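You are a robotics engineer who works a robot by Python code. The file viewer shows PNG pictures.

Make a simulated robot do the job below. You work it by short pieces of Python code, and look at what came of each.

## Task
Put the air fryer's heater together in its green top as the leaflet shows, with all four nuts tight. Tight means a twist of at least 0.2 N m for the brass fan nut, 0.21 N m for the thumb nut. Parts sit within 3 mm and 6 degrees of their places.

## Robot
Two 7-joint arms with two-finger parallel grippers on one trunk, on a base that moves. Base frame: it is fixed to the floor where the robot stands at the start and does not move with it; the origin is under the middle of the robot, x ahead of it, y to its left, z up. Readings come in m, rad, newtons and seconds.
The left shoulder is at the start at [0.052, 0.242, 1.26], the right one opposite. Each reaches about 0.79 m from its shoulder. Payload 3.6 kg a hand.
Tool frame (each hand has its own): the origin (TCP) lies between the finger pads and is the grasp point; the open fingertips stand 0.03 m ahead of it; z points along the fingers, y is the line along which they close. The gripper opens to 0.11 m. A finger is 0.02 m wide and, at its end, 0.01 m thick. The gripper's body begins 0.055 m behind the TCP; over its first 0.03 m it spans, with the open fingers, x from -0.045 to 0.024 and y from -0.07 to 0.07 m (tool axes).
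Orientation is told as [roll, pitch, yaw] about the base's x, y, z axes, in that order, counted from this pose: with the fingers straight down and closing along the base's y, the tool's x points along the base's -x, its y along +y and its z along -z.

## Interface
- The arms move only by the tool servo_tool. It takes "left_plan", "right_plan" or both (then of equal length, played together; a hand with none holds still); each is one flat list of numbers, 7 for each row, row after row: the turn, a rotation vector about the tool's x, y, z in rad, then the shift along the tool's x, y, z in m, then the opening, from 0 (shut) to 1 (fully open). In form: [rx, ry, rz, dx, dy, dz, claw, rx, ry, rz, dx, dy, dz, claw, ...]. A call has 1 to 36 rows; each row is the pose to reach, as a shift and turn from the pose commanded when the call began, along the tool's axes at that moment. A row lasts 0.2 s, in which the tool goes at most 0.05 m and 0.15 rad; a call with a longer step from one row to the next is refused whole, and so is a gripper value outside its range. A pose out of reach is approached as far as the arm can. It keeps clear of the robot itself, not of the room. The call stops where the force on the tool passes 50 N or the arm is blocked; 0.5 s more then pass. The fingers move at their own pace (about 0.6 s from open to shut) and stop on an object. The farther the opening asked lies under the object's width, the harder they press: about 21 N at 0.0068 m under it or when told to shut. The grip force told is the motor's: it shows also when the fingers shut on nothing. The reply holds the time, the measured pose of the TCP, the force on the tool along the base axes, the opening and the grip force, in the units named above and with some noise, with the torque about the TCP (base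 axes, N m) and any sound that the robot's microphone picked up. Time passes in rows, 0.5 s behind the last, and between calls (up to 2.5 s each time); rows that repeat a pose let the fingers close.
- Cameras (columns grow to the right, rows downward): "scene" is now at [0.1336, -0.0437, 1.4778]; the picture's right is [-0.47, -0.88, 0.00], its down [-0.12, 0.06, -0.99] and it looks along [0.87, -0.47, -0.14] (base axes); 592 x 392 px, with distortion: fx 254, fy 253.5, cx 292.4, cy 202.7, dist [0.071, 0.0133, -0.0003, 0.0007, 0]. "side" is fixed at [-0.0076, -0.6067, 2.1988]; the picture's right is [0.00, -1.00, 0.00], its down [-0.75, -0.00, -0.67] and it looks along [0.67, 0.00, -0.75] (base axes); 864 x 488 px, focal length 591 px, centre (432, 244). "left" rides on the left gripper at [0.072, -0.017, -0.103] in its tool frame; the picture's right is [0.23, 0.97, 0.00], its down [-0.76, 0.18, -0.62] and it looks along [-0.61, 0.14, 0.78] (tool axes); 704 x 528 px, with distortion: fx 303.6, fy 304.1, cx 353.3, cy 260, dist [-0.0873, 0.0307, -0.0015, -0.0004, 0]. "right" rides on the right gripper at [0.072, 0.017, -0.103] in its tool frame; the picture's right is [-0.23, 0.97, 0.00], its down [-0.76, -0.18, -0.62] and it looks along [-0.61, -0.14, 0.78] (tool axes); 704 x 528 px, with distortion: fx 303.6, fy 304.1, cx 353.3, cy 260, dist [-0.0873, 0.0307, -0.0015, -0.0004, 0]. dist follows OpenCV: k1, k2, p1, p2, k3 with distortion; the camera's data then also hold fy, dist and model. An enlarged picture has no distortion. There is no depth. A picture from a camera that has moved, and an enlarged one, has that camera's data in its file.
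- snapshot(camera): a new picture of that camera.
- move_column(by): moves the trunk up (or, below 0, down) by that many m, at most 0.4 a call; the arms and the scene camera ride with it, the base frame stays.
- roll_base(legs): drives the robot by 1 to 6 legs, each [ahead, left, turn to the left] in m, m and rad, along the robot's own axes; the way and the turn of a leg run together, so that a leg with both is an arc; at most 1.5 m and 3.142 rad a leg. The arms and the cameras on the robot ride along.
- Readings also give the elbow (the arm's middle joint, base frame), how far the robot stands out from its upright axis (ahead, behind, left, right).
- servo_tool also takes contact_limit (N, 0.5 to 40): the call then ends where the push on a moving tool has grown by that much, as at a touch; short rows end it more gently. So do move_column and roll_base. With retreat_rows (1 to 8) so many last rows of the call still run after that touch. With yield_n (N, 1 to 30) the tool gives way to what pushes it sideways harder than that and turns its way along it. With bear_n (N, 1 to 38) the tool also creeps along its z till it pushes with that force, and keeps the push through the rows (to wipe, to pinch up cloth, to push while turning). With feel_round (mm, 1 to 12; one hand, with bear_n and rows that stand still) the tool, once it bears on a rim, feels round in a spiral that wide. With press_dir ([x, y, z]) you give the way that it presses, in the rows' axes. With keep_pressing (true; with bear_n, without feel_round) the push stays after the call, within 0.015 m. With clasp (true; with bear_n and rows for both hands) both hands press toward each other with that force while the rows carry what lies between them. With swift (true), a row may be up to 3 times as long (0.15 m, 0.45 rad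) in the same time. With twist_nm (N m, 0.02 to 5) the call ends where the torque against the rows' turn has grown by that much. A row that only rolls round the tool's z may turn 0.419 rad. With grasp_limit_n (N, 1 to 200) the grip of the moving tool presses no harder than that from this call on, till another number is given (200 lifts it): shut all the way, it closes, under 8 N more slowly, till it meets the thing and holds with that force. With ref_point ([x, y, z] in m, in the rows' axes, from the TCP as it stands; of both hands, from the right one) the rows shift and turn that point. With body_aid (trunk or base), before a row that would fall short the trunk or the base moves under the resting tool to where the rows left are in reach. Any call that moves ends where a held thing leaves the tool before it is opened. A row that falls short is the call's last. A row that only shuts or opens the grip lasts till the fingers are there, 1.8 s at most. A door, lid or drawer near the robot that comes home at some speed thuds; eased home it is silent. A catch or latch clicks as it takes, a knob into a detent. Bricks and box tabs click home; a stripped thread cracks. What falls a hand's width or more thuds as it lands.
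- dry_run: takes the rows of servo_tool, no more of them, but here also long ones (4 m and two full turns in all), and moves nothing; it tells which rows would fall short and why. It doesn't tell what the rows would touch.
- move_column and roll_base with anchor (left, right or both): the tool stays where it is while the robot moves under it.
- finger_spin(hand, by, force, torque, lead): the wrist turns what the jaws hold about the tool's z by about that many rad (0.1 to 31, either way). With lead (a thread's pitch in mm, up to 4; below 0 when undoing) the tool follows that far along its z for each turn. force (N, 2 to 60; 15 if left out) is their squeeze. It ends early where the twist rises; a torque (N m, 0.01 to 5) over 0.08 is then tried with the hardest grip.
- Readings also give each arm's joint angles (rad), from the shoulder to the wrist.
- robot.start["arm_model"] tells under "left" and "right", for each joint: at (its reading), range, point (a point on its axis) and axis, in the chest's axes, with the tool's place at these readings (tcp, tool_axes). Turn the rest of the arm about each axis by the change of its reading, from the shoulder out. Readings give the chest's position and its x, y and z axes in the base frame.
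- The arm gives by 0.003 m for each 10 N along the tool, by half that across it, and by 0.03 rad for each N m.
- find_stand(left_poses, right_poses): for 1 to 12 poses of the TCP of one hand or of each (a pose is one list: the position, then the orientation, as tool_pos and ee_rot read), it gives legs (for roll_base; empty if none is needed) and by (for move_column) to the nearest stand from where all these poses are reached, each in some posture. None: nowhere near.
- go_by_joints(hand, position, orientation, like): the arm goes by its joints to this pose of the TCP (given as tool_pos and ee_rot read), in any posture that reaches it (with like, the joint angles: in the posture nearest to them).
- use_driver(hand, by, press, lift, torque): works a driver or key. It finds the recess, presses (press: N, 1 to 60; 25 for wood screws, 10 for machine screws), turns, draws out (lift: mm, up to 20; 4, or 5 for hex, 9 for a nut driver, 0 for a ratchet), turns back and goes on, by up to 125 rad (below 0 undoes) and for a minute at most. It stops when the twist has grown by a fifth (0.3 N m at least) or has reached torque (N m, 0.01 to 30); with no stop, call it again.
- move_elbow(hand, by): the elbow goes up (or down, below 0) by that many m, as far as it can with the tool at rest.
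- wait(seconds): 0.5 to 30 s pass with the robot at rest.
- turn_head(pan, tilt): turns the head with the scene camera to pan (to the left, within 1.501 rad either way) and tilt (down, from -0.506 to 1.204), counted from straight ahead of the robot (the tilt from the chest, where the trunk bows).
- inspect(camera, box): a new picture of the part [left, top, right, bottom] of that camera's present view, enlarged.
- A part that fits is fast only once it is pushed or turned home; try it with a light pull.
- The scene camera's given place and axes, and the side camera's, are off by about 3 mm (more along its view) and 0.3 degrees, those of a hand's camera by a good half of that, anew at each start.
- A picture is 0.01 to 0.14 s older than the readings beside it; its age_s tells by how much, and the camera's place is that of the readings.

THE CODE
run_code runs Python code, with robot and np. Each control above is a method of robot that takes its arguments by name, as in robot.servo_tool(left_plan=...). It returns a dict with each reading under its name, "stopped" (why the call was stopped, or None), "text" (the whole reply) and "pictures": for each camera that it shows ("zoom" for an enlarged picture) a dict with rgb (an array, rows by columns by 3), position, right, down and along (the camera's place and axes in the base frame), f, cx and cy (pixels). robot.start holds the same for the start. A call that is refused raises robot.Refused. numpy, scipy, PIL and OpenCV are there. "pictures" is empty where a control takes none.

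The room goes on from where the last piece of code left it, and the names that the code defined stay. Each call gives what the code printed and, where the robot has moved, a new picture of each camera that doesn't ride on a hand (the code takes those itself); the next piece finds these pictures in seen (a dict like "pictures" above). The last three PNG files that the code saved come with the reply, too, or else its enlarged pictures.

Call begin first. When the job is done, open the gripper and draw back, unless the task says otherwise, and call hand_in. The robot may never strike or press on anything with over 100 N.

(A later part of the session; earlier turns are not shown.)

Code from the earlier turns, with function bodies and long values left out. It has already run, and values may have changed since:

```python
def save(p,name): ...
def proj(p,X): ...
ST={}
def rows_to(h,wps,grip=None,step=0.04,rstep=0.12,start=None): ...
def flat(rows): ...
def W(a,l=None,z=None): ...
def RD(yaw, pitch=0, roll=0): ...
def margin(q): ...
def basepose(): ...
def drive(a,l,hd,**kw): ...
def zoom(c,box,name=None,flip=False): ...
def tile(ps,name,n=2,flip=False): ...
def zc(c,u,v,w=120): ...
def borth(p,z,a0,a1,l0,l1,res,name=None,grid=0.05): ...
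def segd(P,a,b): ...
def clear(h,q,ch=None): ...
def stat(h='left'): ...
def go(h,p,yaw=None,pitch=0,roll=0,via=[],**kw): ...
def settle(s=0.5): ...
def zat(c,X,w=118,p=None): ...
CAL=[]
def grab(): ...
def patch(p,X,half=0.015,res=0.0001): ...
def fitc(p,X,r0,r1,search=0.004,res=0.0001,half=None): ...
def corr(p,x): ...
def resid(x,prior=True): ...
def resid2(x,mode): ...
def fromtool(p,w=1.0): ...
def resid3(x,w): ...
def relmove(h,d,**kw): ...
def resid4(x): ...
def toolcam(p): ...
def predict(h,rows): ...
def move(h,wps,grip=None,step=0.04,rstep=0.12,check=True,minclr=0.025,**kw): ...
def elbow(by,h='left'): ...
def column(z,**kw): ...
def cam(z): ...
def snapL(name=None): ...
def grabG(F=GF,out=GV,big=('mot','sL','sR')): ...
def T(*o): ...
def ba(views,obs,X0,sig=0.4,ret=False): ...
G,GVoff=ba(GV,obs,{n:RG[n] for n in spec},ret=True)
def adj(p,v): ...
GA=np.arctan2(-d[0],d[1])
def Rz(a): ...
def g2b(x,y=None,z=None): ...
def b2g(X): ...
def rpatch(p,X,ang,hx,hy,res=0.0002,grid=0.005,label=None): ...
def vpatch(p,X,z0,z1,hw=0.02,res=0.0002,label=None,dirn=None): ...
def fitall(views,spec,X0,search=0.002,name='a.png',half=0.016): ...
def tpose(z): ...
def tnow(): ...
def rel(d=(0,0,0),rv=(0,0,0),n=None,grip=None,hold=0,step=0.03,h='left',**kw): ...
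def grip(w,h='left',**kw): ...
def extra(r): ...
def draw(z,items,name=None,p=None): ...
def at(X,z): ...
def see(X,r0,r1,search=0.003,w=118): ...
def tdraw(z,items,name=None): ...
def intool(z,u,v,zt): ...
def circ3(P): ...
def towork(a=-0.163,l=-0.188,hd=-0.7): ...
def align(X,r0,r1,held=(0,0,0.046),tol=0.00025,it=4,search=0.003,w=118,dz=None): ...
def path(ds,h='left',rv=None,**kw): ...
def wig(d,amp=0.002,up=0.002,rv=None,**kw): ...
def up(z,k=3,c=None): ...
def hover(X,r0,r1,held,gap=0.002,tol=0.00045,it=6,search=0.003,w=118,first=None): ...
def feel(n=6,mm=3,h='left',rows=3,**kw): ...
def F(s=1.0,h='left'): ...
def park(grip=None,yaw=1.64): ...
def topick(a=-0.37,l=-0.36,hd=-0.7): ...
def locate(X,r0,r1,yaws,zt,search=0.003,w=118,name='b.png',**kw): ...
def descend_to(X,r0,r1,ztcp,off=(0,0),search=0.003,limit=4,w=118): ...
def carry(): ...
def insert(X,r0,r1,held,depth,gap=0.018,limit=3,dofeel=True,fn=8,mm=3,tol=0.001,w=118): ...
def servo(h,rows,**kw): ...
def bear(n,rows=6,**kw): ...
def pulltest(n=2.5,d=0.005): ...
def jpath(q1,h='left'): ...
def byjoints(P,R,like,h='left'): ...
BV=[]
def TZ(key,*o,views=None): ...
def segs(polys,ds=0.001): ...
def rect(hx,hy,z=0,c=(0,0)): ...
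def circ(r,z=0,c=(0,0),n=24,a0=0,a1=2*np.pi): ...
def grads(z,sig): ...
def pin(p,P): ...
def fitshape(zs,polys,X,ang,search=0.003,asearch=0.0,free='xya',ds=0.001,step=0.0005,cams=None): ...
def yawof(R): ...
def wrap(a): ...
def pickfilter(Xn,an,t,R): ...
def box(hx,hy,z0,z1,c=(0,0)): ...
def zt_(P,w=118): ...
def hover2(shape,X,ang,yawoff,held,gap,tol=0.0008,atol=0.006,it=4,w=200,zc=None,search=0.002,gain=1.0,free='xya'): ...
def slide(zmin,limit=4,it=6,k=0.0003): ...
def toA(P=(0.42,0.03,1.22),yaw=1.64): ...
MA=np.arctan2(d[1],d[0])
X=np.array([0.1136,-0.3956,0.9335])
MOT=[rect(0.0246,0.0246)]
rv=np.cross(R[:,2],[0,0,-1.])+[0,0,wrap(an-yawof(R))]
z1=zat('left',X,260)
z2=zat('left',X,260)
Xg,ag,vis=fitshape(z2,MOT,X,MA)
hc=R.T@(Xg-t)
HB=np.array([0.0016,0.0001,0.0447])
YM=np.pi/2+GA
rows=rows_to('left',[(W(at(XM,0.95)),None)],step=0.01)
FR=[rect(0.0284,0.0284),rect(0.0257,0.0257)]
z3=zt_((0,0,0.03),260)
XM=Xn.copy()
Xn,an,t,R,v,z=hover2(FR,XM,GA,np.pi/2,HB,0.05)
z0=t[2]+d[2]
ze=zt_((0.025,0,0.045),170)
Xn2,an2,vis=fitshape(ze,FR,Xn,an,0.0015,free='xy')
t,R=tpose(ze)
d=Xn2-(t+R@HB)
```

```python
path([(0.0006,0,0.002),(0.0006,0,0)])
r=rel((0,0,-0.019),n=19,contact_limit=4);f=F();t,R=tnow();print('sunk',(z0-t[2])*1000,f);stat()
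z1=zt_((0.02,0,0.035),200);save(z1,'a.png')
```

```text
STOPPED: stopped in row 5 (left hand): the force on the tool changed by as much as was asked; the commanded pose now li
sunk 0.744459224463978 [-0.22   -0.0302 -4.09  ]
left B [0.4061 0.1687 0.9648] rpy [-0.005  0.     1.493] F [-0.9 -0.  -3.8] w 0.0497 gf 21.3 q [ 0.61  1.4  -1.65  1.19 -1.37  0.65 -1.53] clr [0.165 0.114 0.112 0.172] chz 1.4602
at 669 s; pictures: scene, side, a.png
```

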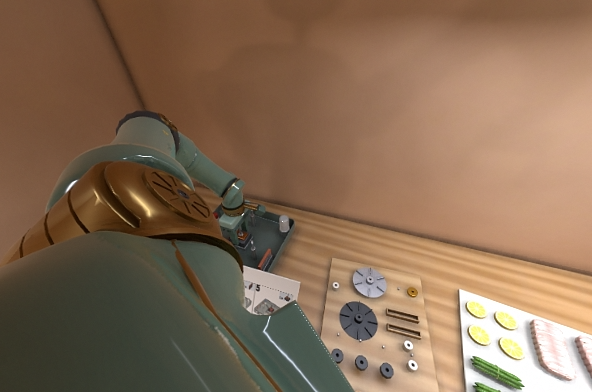

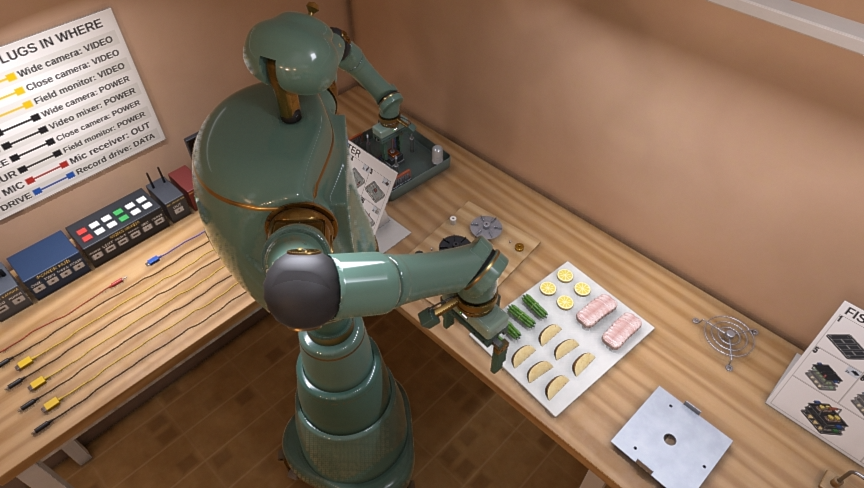

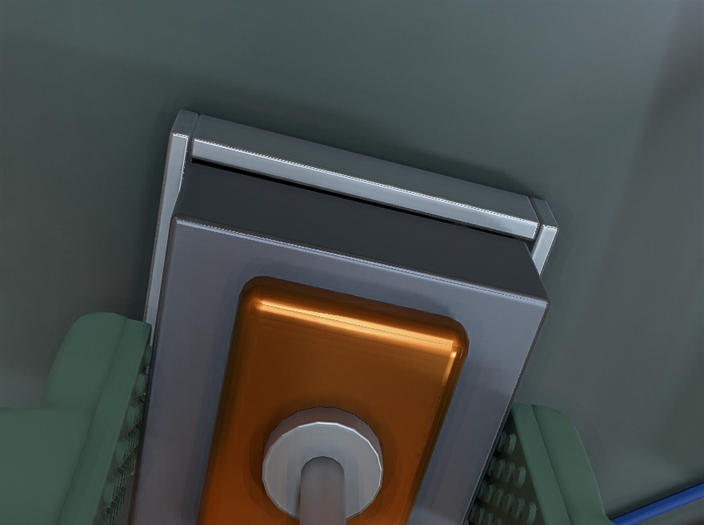

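```python
path([(-0.0008,0,0.002),(-0.0008,0,0.001)])
r=rel((0,0,-0.017),n=17,contact_limit=4);f=F();t,R=tnow();print('sunk',(z0-t[2])*1000,f)
z1=zt_((0.02,0,0.035),200)
if z0-t[2]<0.003:
    feel(8,2);f=F();t,R=tnow();print('sunk',(z0-t[2])*1000,f)
z2=zt_((0.02,0,0.035),200);tile([z1,z2],'a.png');stat()
```

```text
STOPPED: stopped in row 5 (left hand): the force on the tool changed by as much as was asked; the commanded pose now li
sunk 0.00655771452651166 [-0.0128  0.0569 -4.12  ]
['left_mean force: [1.37, -1.14, 3.39]', 'right_mean force: [0.01, -0.04, 0.04]', "left joints allow a turn about the tool's z of: [1.396, -4.538]", 'the left tool went since the first touch: [-0.0001, 0.0002, -0.0003]']
sunk 12.282312075730161 [ 4.8299 -0.9476  3.72  ]
left B [0.4045 0.1708 0.953 ] rpy [-0.006 -0.002  1.494] F [ 3.7 -0.9  3.5] w 0.0497 gf 21.2 q [ 0.56  1.37 -1.61  1.14 -1.35  0.64 -1.56] clr [0.154 0.107 0.109 0.169] chz 1.4596
at 691 s; pictures: scene, side, a.png
```

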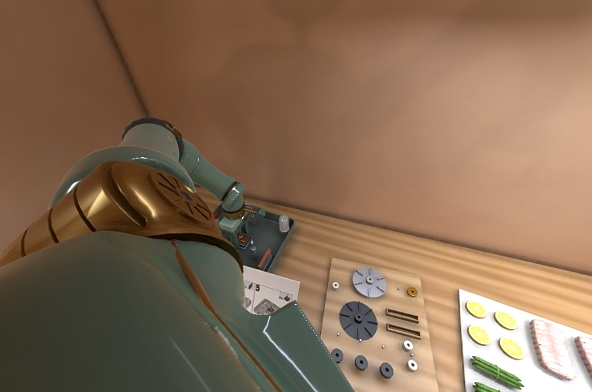

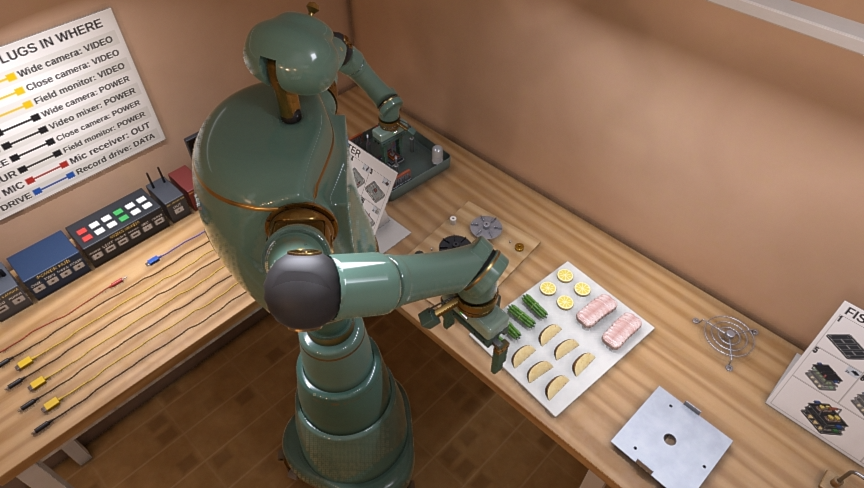

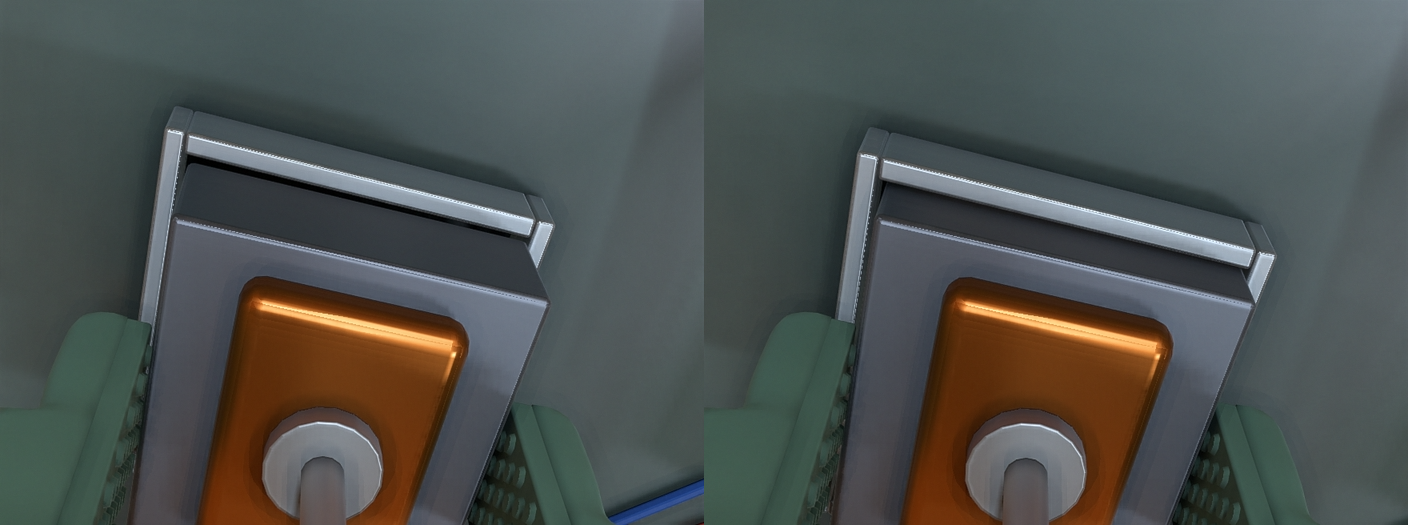

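```python
rel((0.0008,-0.0002,0));print(F());bear(12,8)
rel((0,0,0.003));grip(0.064);rel((0,0,0.11),n=6);stat()
Xt=at(XM,0.9965)
Xt=locate(Xt,0.0017,0.0023,[YM,3.0,4.2,3.0,YM],1.10,search=0.004);stat()
settle();z=zat('left',at(XM,0.93),200);Xg,ag,vis=fitshape(z,MOT,at(XM,0.930),GA,free='xyza');print(Xg,ag)
c,r,t,R,v,zz=see(G['pR'],0.0017,0.0023,0.004);print('post',c-G['pR'])
tile(vis,'a.png',1)
```

```text
[ 1.5548 -0.6588  4.17  ]
bear 12 [ 1.1437 -0.9958  7.4   ] [0.4053 0.1701 0.9521]
left B [0.4031 0.1718 1.0626] rpy [-0.005 -0.001  1.491] F [-0.1  0.2  0.4] w 0.064 gf 0.0 q [ 0.66  1.68 -1.51  1.49 -1.57  0.84 -1.46] clr [0.227 0.158 0.13  0.182] chz 1.4589
ba rms 0.02 bad []
locate [0.4042 0.1676 0.9971] [-1.3311 -0.0974  0.6259]
left B [0.4035 0.1651 1.1004] rpy [-0.006  0.001  1.483] F [-0.5  0.1 -0.2] w 0.064 gf 0.0 q [ 0.67  1.76 -1.44  1.58 -1.62  0.94 -1.45] clr [0.243 0.177 0.138 0.183] chz 1.4579
[0.4052 0.1638 0.9343] -0.07999815836423184
post [-0.0002  0.0001  0.    ]
at 712 s; pictures: scene, side, b.png, a.png
```

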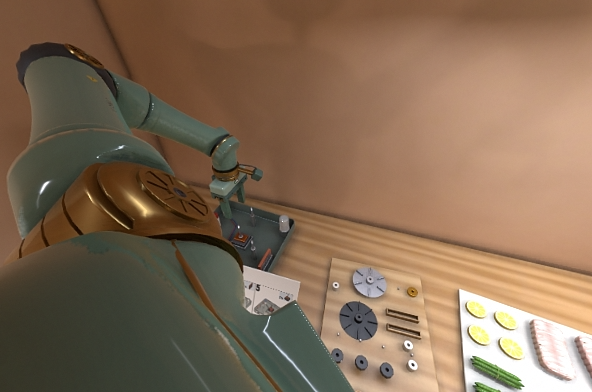

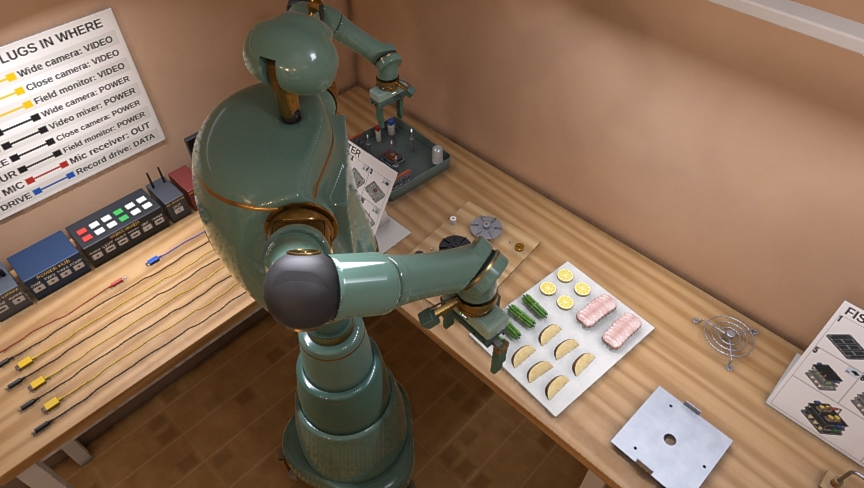

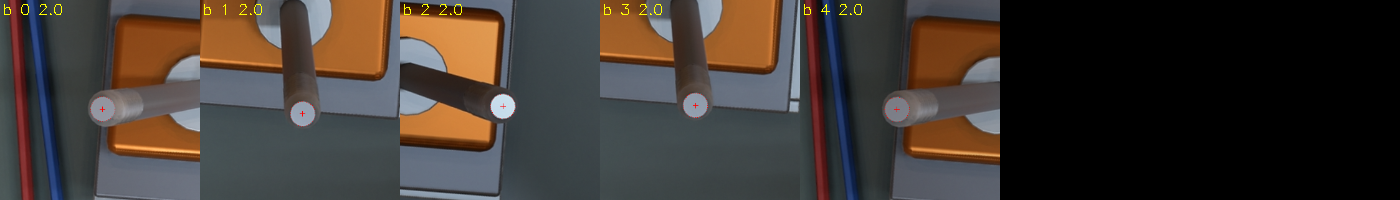

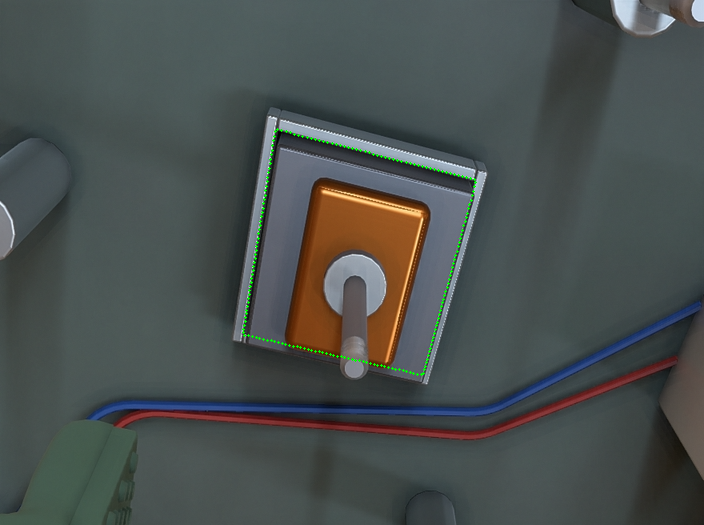

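```python
GF2={'pB':G['pB'],'pL':G['pL'],'pR':G['pR'],'sh':Xt,'term':(G['t1']+G['t2'])/2}
GV2=[]
for P,yaw in [((0.40,0.13,1.16),1.49),((0.42,0.17,1.16),3.06),((0.41,0.19,1.16),4.3),((0.41,0.15,1.17),2.3),((0.39,0.15,1.17),0.7)]:
    go('left',P,yaw,grip=0.2);stat();grabG(GF2,GV2,big=())
spec={'pB':('pB',0.0017,0.0023),'pL':('pL',0.0017,0.0023),'pR':('pR',0.0017,0.0023),'sh':('sh',0.0017,0.0023),'t1':('term',0.0035,0.0042),'t2':('term',0.0035,0.0042)}
G2,off2=fitall(GV2,spec,{**G,'sh':Xt},0.0025,half=0.008)
GC=(G2['pB']+G2['pL']+G2['pR'])/3;GZ=GC[2];GC[2]=0;d=G2['pL']-G2['pR'];GA=np.arctan2(-d[0],d[1]);print(GC,GZ,GA)
for n in G2: print(n,b2g(G2[n]))
```

```text
left B [0.4008 0.1322 1.1565] rpy [0.002 0.    1.496] F [-0.3 -0.7  0.2] w 0.0223 gf 0.1 q [ 0.76  1.83 -1.34  1.74 -1.76  1.15 -1.37] clr [0.26  0.211 0.141 0.198] chz 1.4625
['full', 'pB', 'pL', 'pR', 'sh', 'term']
left B [0.4205 0.1676 1.1639] rpy [ 0.002 -0.002  3.062] F [-0.7 -0.5 -0.1] w 0.0223 gf 0.1 q [ 0.8   1.83 -1.38  1.59 -1.69  1.18  0.01] clr [0.259 0.221 0.161 0.295] chz 1.4629
['full', 'pB', 'pL', 'pR', 'sh', 'term']
left B [0.4104 0.1915 1.1584] rpy [ 0.     0.005 -1.982] F [-0.4 -0.2  1.1] w 0.0223 gf 0.3 q [ 0.78  1.87 -1.42  1.59 -1.64  1.13  1.21] clr [0.261 0.214 0.149 0.24 ] chz 1.4584
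['full', 'pB', 'pL', 'pR', 'sh', 'term']
left B [0.4091 0.1489 1.1711] rpy [0.005 0.004 2.302] F [ 0.1  0.1 -0.4] w 0.0223 gf 0.0 q [ 0.76  1.86 -1.32  1.69 -1.71  1.18 -0.67] clr [0.261 0.221 0.148 0.261] chz 1.4588
['full', 'pB', 'pL', 'pR', 'sh', 'term']
left B [0.3918 0.1504 1.1707] rpy [-0.002 -0.003  0.694] F [ 0.1 -0.   0.5] w 0.0223 gf 0.1 q [ 0.7   1.91 -1.32  1.76 -1.69  1.1  -2.22] clr [0.268 0.216 0.132 0.149] chz 1.4601
['full', 'pB', 'pL', 'pR', 'sh', 'term']
ba rms 4.88 bad [('pL', 3, array([-15.6,  21.4])), ('pR', 2, array([-11.7,  -1.7])), ('t1', 3, array([14.3,  2.6])), ('t2', 1, array([-11.9,   0.1])), ('t2', 3, array([11.4, -9.9]))]
[0.4048 0.1679 0.    ] 1.0015179859148107 -0.08229661774257953
pB [ 0.0847 -0.0001  1.0012]
pL [-0.0424  0.0735  1.0012]
pR [-0.0424 -0.0735  1.0022]
sh [-0.0006  0.0002  0.9962]
t1 [-0.109  -0.0108  0.9748]
t2 [-0.1089  0.0111  0.9749]
at 728 s; pictures: scene, side, a.png
```

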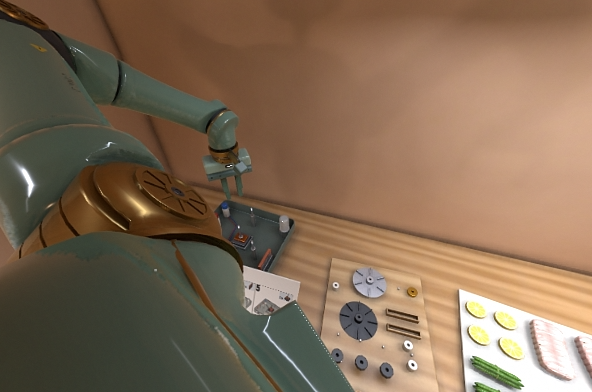

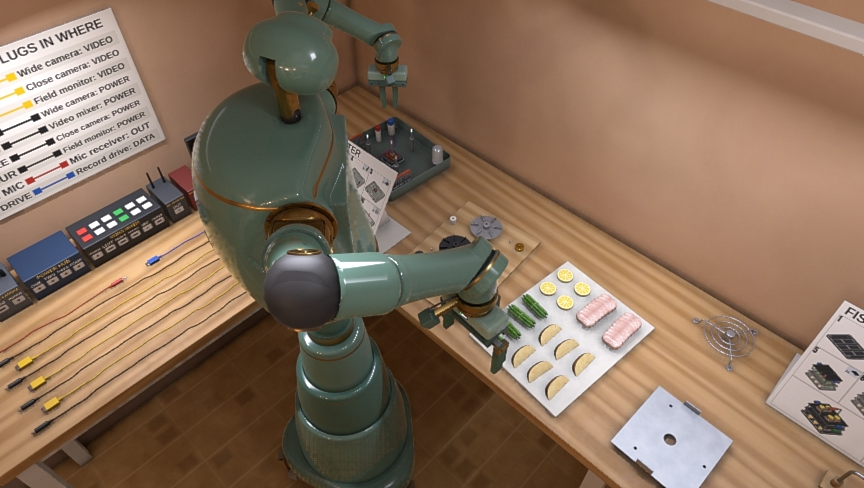

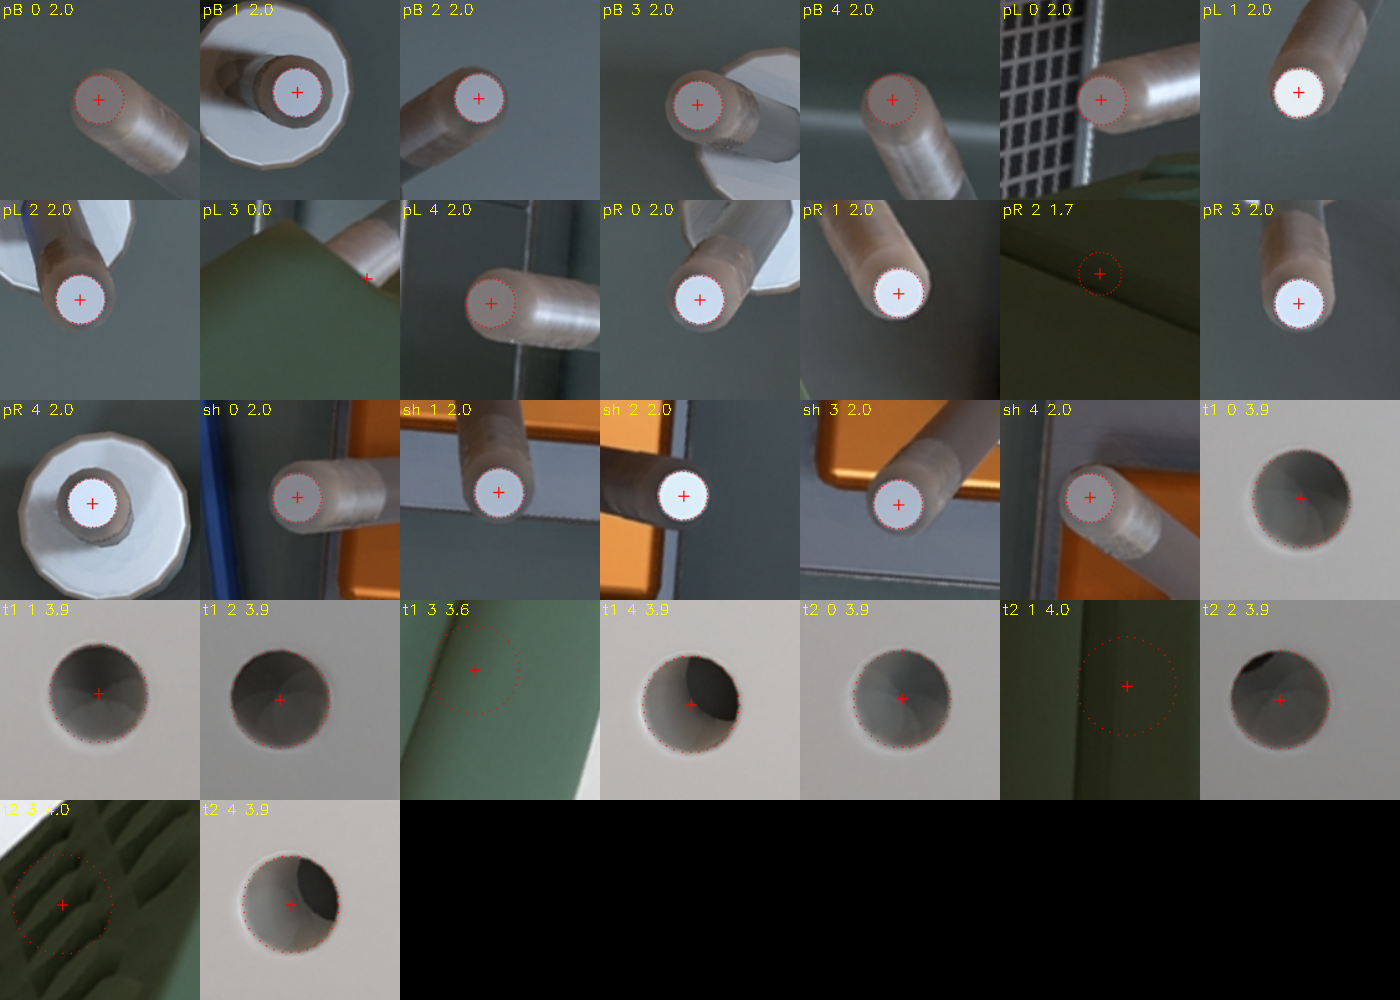

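```python
bad={('pL',3),('pR',2),('t1',3),('t2',1),('t2',3)};obs=[]
for n,(k,r0,r1) in spec.items():
    for i,d in enumerate(GV2):
        if (n,i) not in bad:
            c,rr,v=fitc(cam(d[k]),G2[n],r0,r1,0.002,half=0.008);obs.append((n,i,k,proj(cam(d[k]),W(c))[0]))
G2,off2=ba(GV2,obs,G2,ret=True)
GC=(G2['pB']+G2['pL']+G2['pR'])/3;GZ=GC[2];GC[2]=0;d=G2['pL']-G2['pR'];GA=np.arctan2(-d[0],d[1]);print(GC,GZ,GA)
for n in G2: print(n,b2g(G2[n]))
BV2=BV
print(TZ('full',(0,404,48),(1,1041-704,135),(2,408,641-528),(3,997-704,632-528)))
Xf=np.array([0.2605,-0.2503,0.9295])
d=CAL[1]['bfan'];tile([rpatch(cam(BV[i]['full']),at(Xf,0.92),0,0.06,0.06,res=0.0003,grid=0.01) for i in [0,2]]+[rpatch(cam(BV[i]['full']),at([0.3756,-0.268],0.93),0,0.06,0.06,res=0.0003,grid=0.01) for i in [2,3]],'a.png',4)
```

```text
ba rms 0.1 bad []
[0.4048 0.168  0.    ] 1.0013998645980473 -0.08331639068508041
pB [0.0848 0.     1.0012]
pL [-0.0424  0.0734  1.0015]
pR [-0.0424 -0.0734  1.0015]
sh [-0.0005  0.0002  0.9963]
t1 [-0.1088 -0.011   0.9753]
t2 [-0.1088  0.0109  0.9753]
(array([ 0.3756, -0.2672,  0.9351]), np.float64(0.0010372939297321705))
at 728 s; pictures: a.png
```

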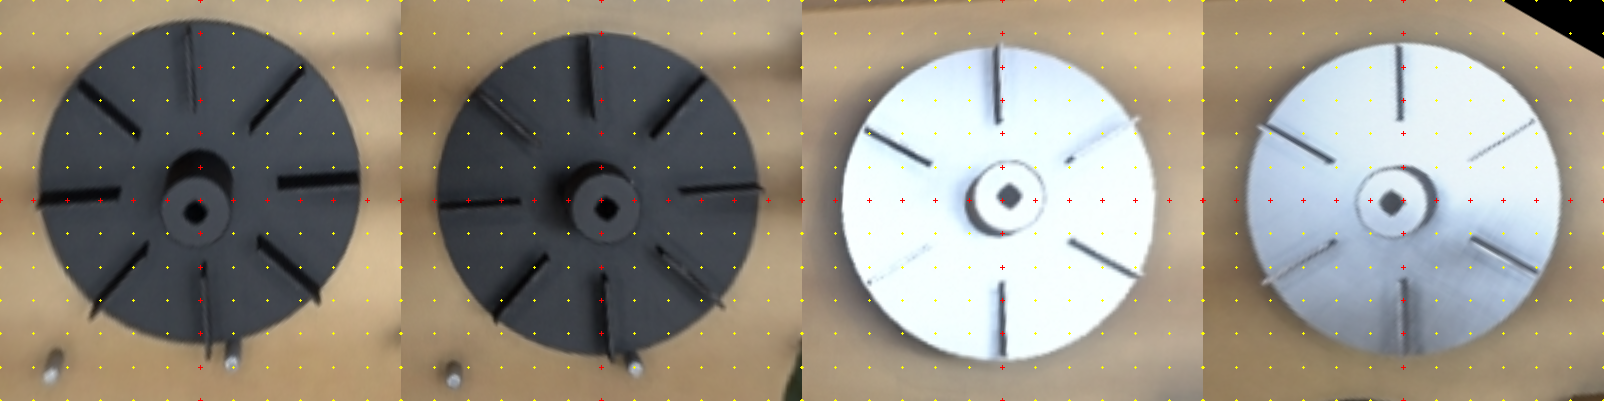

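```python
GM={'pB':np.array([0.08455,0,1.002]),'pL':np.array([-0.04228,0.07322,1.002]),'pR':np.array([-0.04228,-0.07322,1.002]),'t1':np.array([-0.1085,-0.0109,0.976]),'t2':np.array([-0.1085,0.0109,0.976]),'sh':np.array([-0.0005,0.0002,0.9969])}
GRAD={'pB':(0.0017,0.0023),'pL':(0.0017,0.0023),'pR':(0.0017,0.0023),'sh':(0.0017,0.0023),'t1':(0.0036,0.0042),'t2':(0.0036,0.0042)}
go('left',(0.40,0.08,1.20),1.64);toA()
go('left',(0.33,-0.25,1.12),1.64,grip=0.8)
go('left',(0.31,-0.36,1.04),1.64,-0.6);stat();settle()
p=snapL('b.png');Xg=np.array([0.3756,-0.2675,0.9375])
zA=zat('left',at(Xf,0.92),170);zB=zat('left',at(Xg,0.925),170)
tile([vpatch(cam(zA),Xf,0.895,0.95,0.055),vpatch(cam(zB),Xg,0.895,0.95,0.055),zA,zB],'a.png',2)
```

```text
jpath min [0.3993 0.03   1.1962] max [0.42   0.0799 1.22  ] clr [0.2017 0.2017 0.1399 0.2238]
None
left B [0.4193 0.0305 1.2194] rpy [ 0.003 -0.003  1.637] F [0.9 0.2 0.5] w 0.0223 gf 0.0 q [ 1.74  1.67 -1.86  1.82 -2.15  1.74 -1.2 ] clr [0.213 0.213 0.163 0.252] chz 1.456
Traceback (most recent call last):
  File "code108", line 6, in <module>
    go('left',(0.31,-0.36,1.04),1.64,-0.6);stat();settle()
    ~~^^^^^^^^^^^^^^^^^^^^^^^^^^^^^^^^^^^^
  File "code23", line 4, in go
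    return move(h,list(via)+[(W(p),R)],**kw)
  File "code32", line 13, in move
    if 'every row is in reach' not in t: raise Exception(t)
                                         ^^^^^^^^^^^^^^^^^^
Exception: left hand would fall short: row 6 (row 6: the arm is stretched; short by 0.005 m and 0.017 rad; the last pose is in reach with the trunk moved by -0.15 m; with body_aid the robot looks for a place from which the rows are in reach)
at 735 s; pictures: scene, side
```

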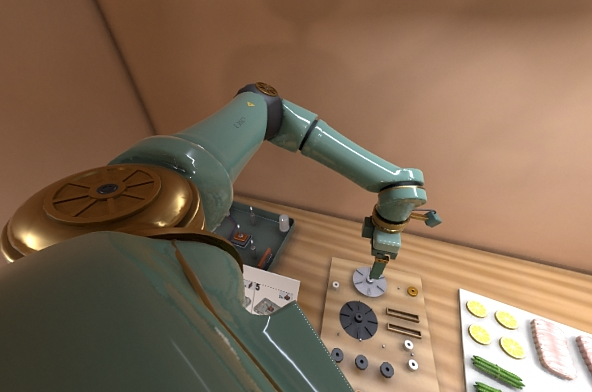

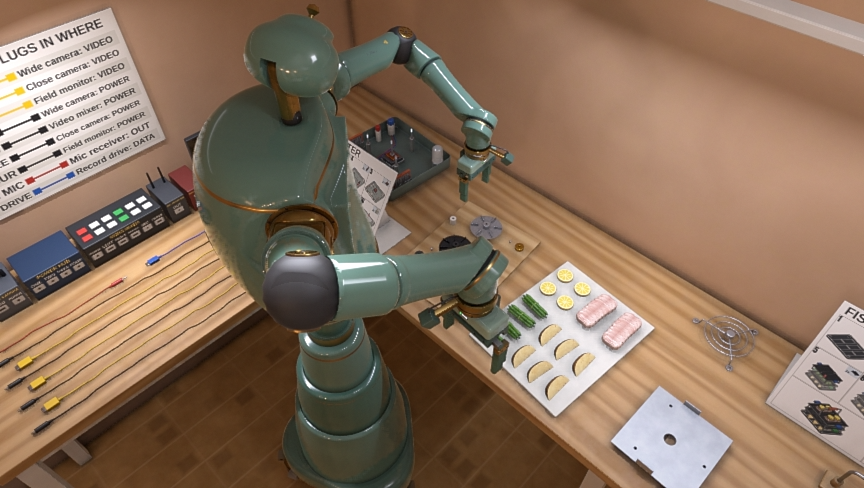

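```python
go('left',(0.30,-0.32,1.04),1.64,-0.55);stat();settle()
p=snapL('b.png');Xg=np.array([0.3756,-0.2675,0.9375])
zA=zat('left',at(Xf,0.92),170);zB=zat('left',at(Xg,0.925),170)
tile([vpatch(cam(zA),Xf,0.885,0.955,0.055),vpatch(cam(zB),Xg,0.885,0.955,0.055),zA,zB],'a.png',2)
```

```text
left B [ 0.303  -0.3196  1.0379] rpy [ 0.004 -0.552  1.632] F [-0.4  0.3  0. ] w 0.0876 gf 0.1 q [ 1.33  0.17 -2.12  0.93 -1.99  1.82 -0.6 ] clr [0.152 0.156 0.156 0.319] chz 1.4548
at 737 s; pictures: scene, side, b.png, a.png
```

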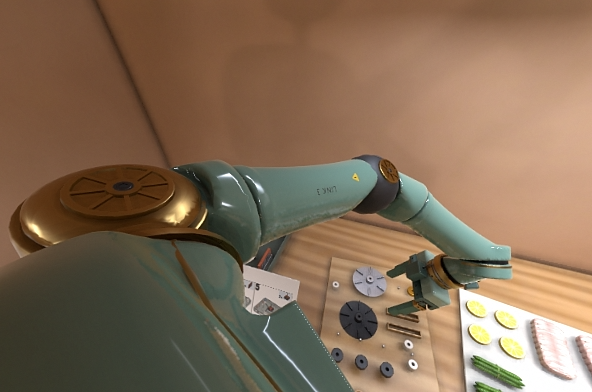

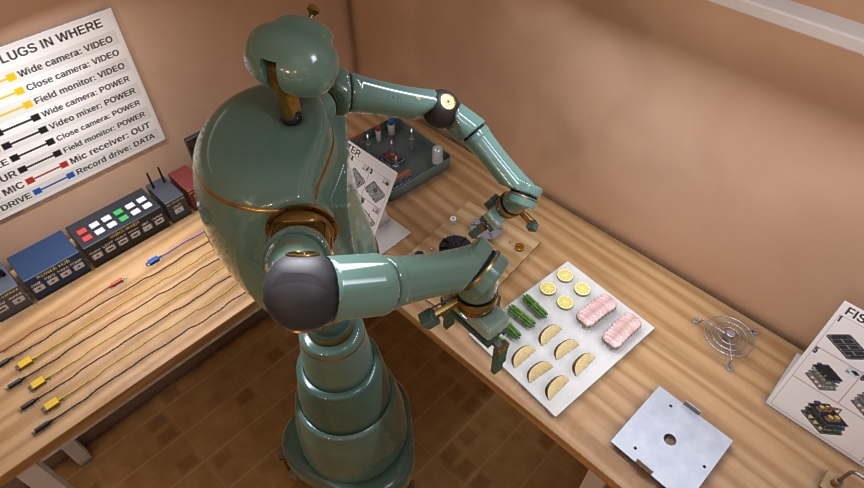

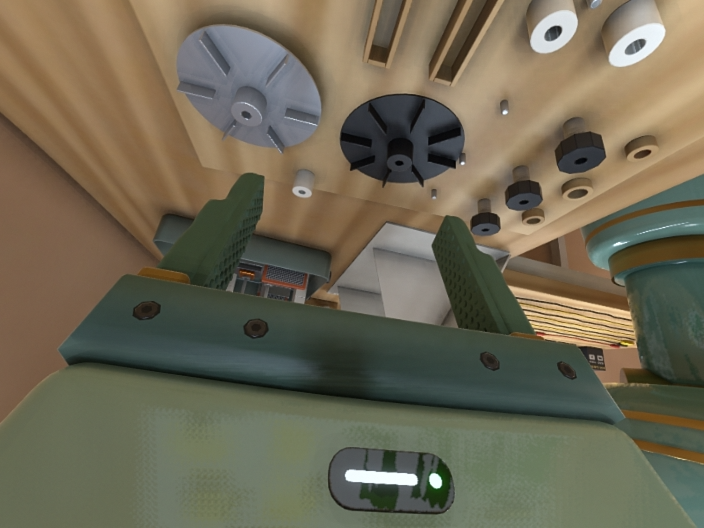

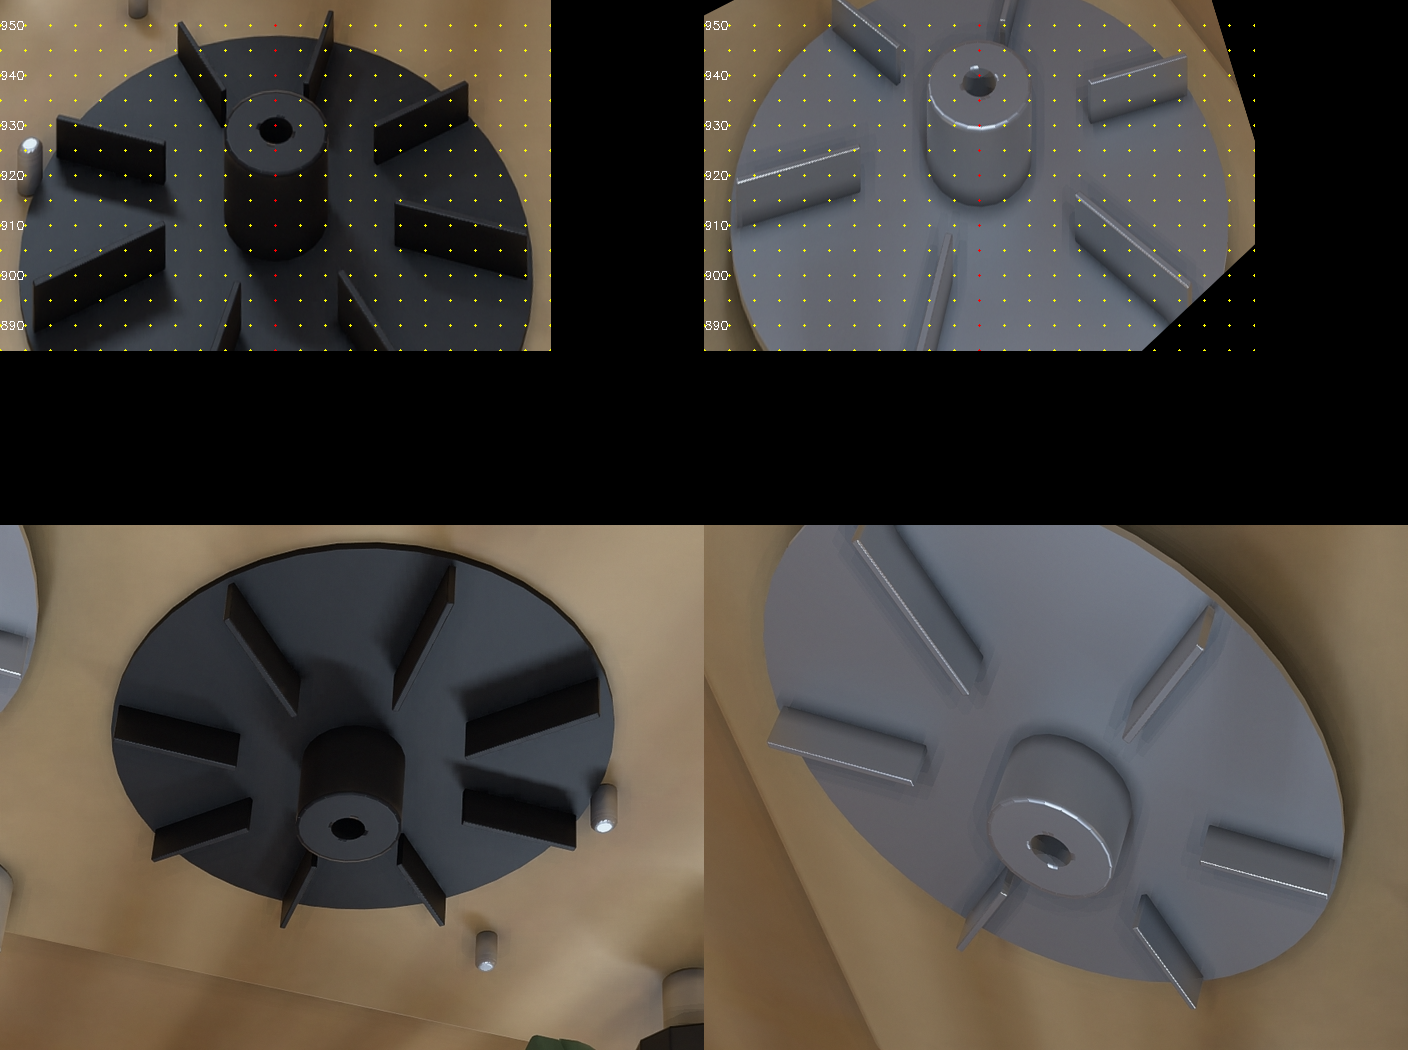

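```python
go('left',at(Xf,1.05),1.635,grip=0.029/0.11);stat()
X=locate(Xf,0.003,0.0036,[0.2,1.7,3.3,1.635],1.03)
c,t,R,v,z=descend_to(X,0.003,0.0036,X[2]+0.0215)
r=grip(0);settle(1.0);stat()
c,r,t,R,v,z2=see(X,0.003,0.0036);hc=R.T@(c-t);print('gripped',(hc*1000).round(2),t);tg=t.copy()
r=rel((0,0,0.03),n=10,contact_limit=6);print(F());stat()
z3=zt_((0,0,0.03),300);tile([z,z2,tdraw(z3,[('c',hc,0.0033),('c',hc+[0,0,0.0165],0.049),('c',hc+[0,0,0.0165],0.01)])],'a.png',2)
```

```text
left B [ 0.2592 -0.2531  1.0531] rpy [0.    0.002 1.64 ] F [1.  0.4 0.4] w 0.0294 gf 0.1 q [ 1.32  0.8  -1.96  1.88 -2.31  1.29  0.04] clr [0.176 0.103 0.077 0.198] chz 1.4562
ba rms 0.01 bad []
locate [ 0.2603 -0.2495  0.929 ] [-0.1945  0.7888 -0.4943]
at grasp: in tool [ 0.3  -0.48 22.05] r 3.39 t [ 0.259  -0.2492  0.951 ]
left B [ 0.258  -0.2488  0.9509] rpy [-0.001  0.005  1.64 ] F [ 0.1 -0.7  1.6] w 0.0198 gf 20.7 q [ 1.07  0.68 -1.93  1.57 -2.37  1.09  0.04] clr [0.122 0.054 0.065 0.189] chz 1.459
gripped [ 0.24  0.48 21.96] [ 0.2593 -0.2493  0.951 ]
[ 0.1424  0.0391 -0.43  ]
left B [ 0.2598 -0.2493  0.9797] rpy [-0.001  0.005  1.64 ] F [ 0.5 -0.8 -0.2] w 0.0198 gf 21.2 q [ 1.15  0.72 -1.96  1.68 -2.36  1.14  0.06] clr [0.142 0.066 0.068 0.192] chz 1.4597
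at 764 s; pictures: scene, side, b.png, a.png
```

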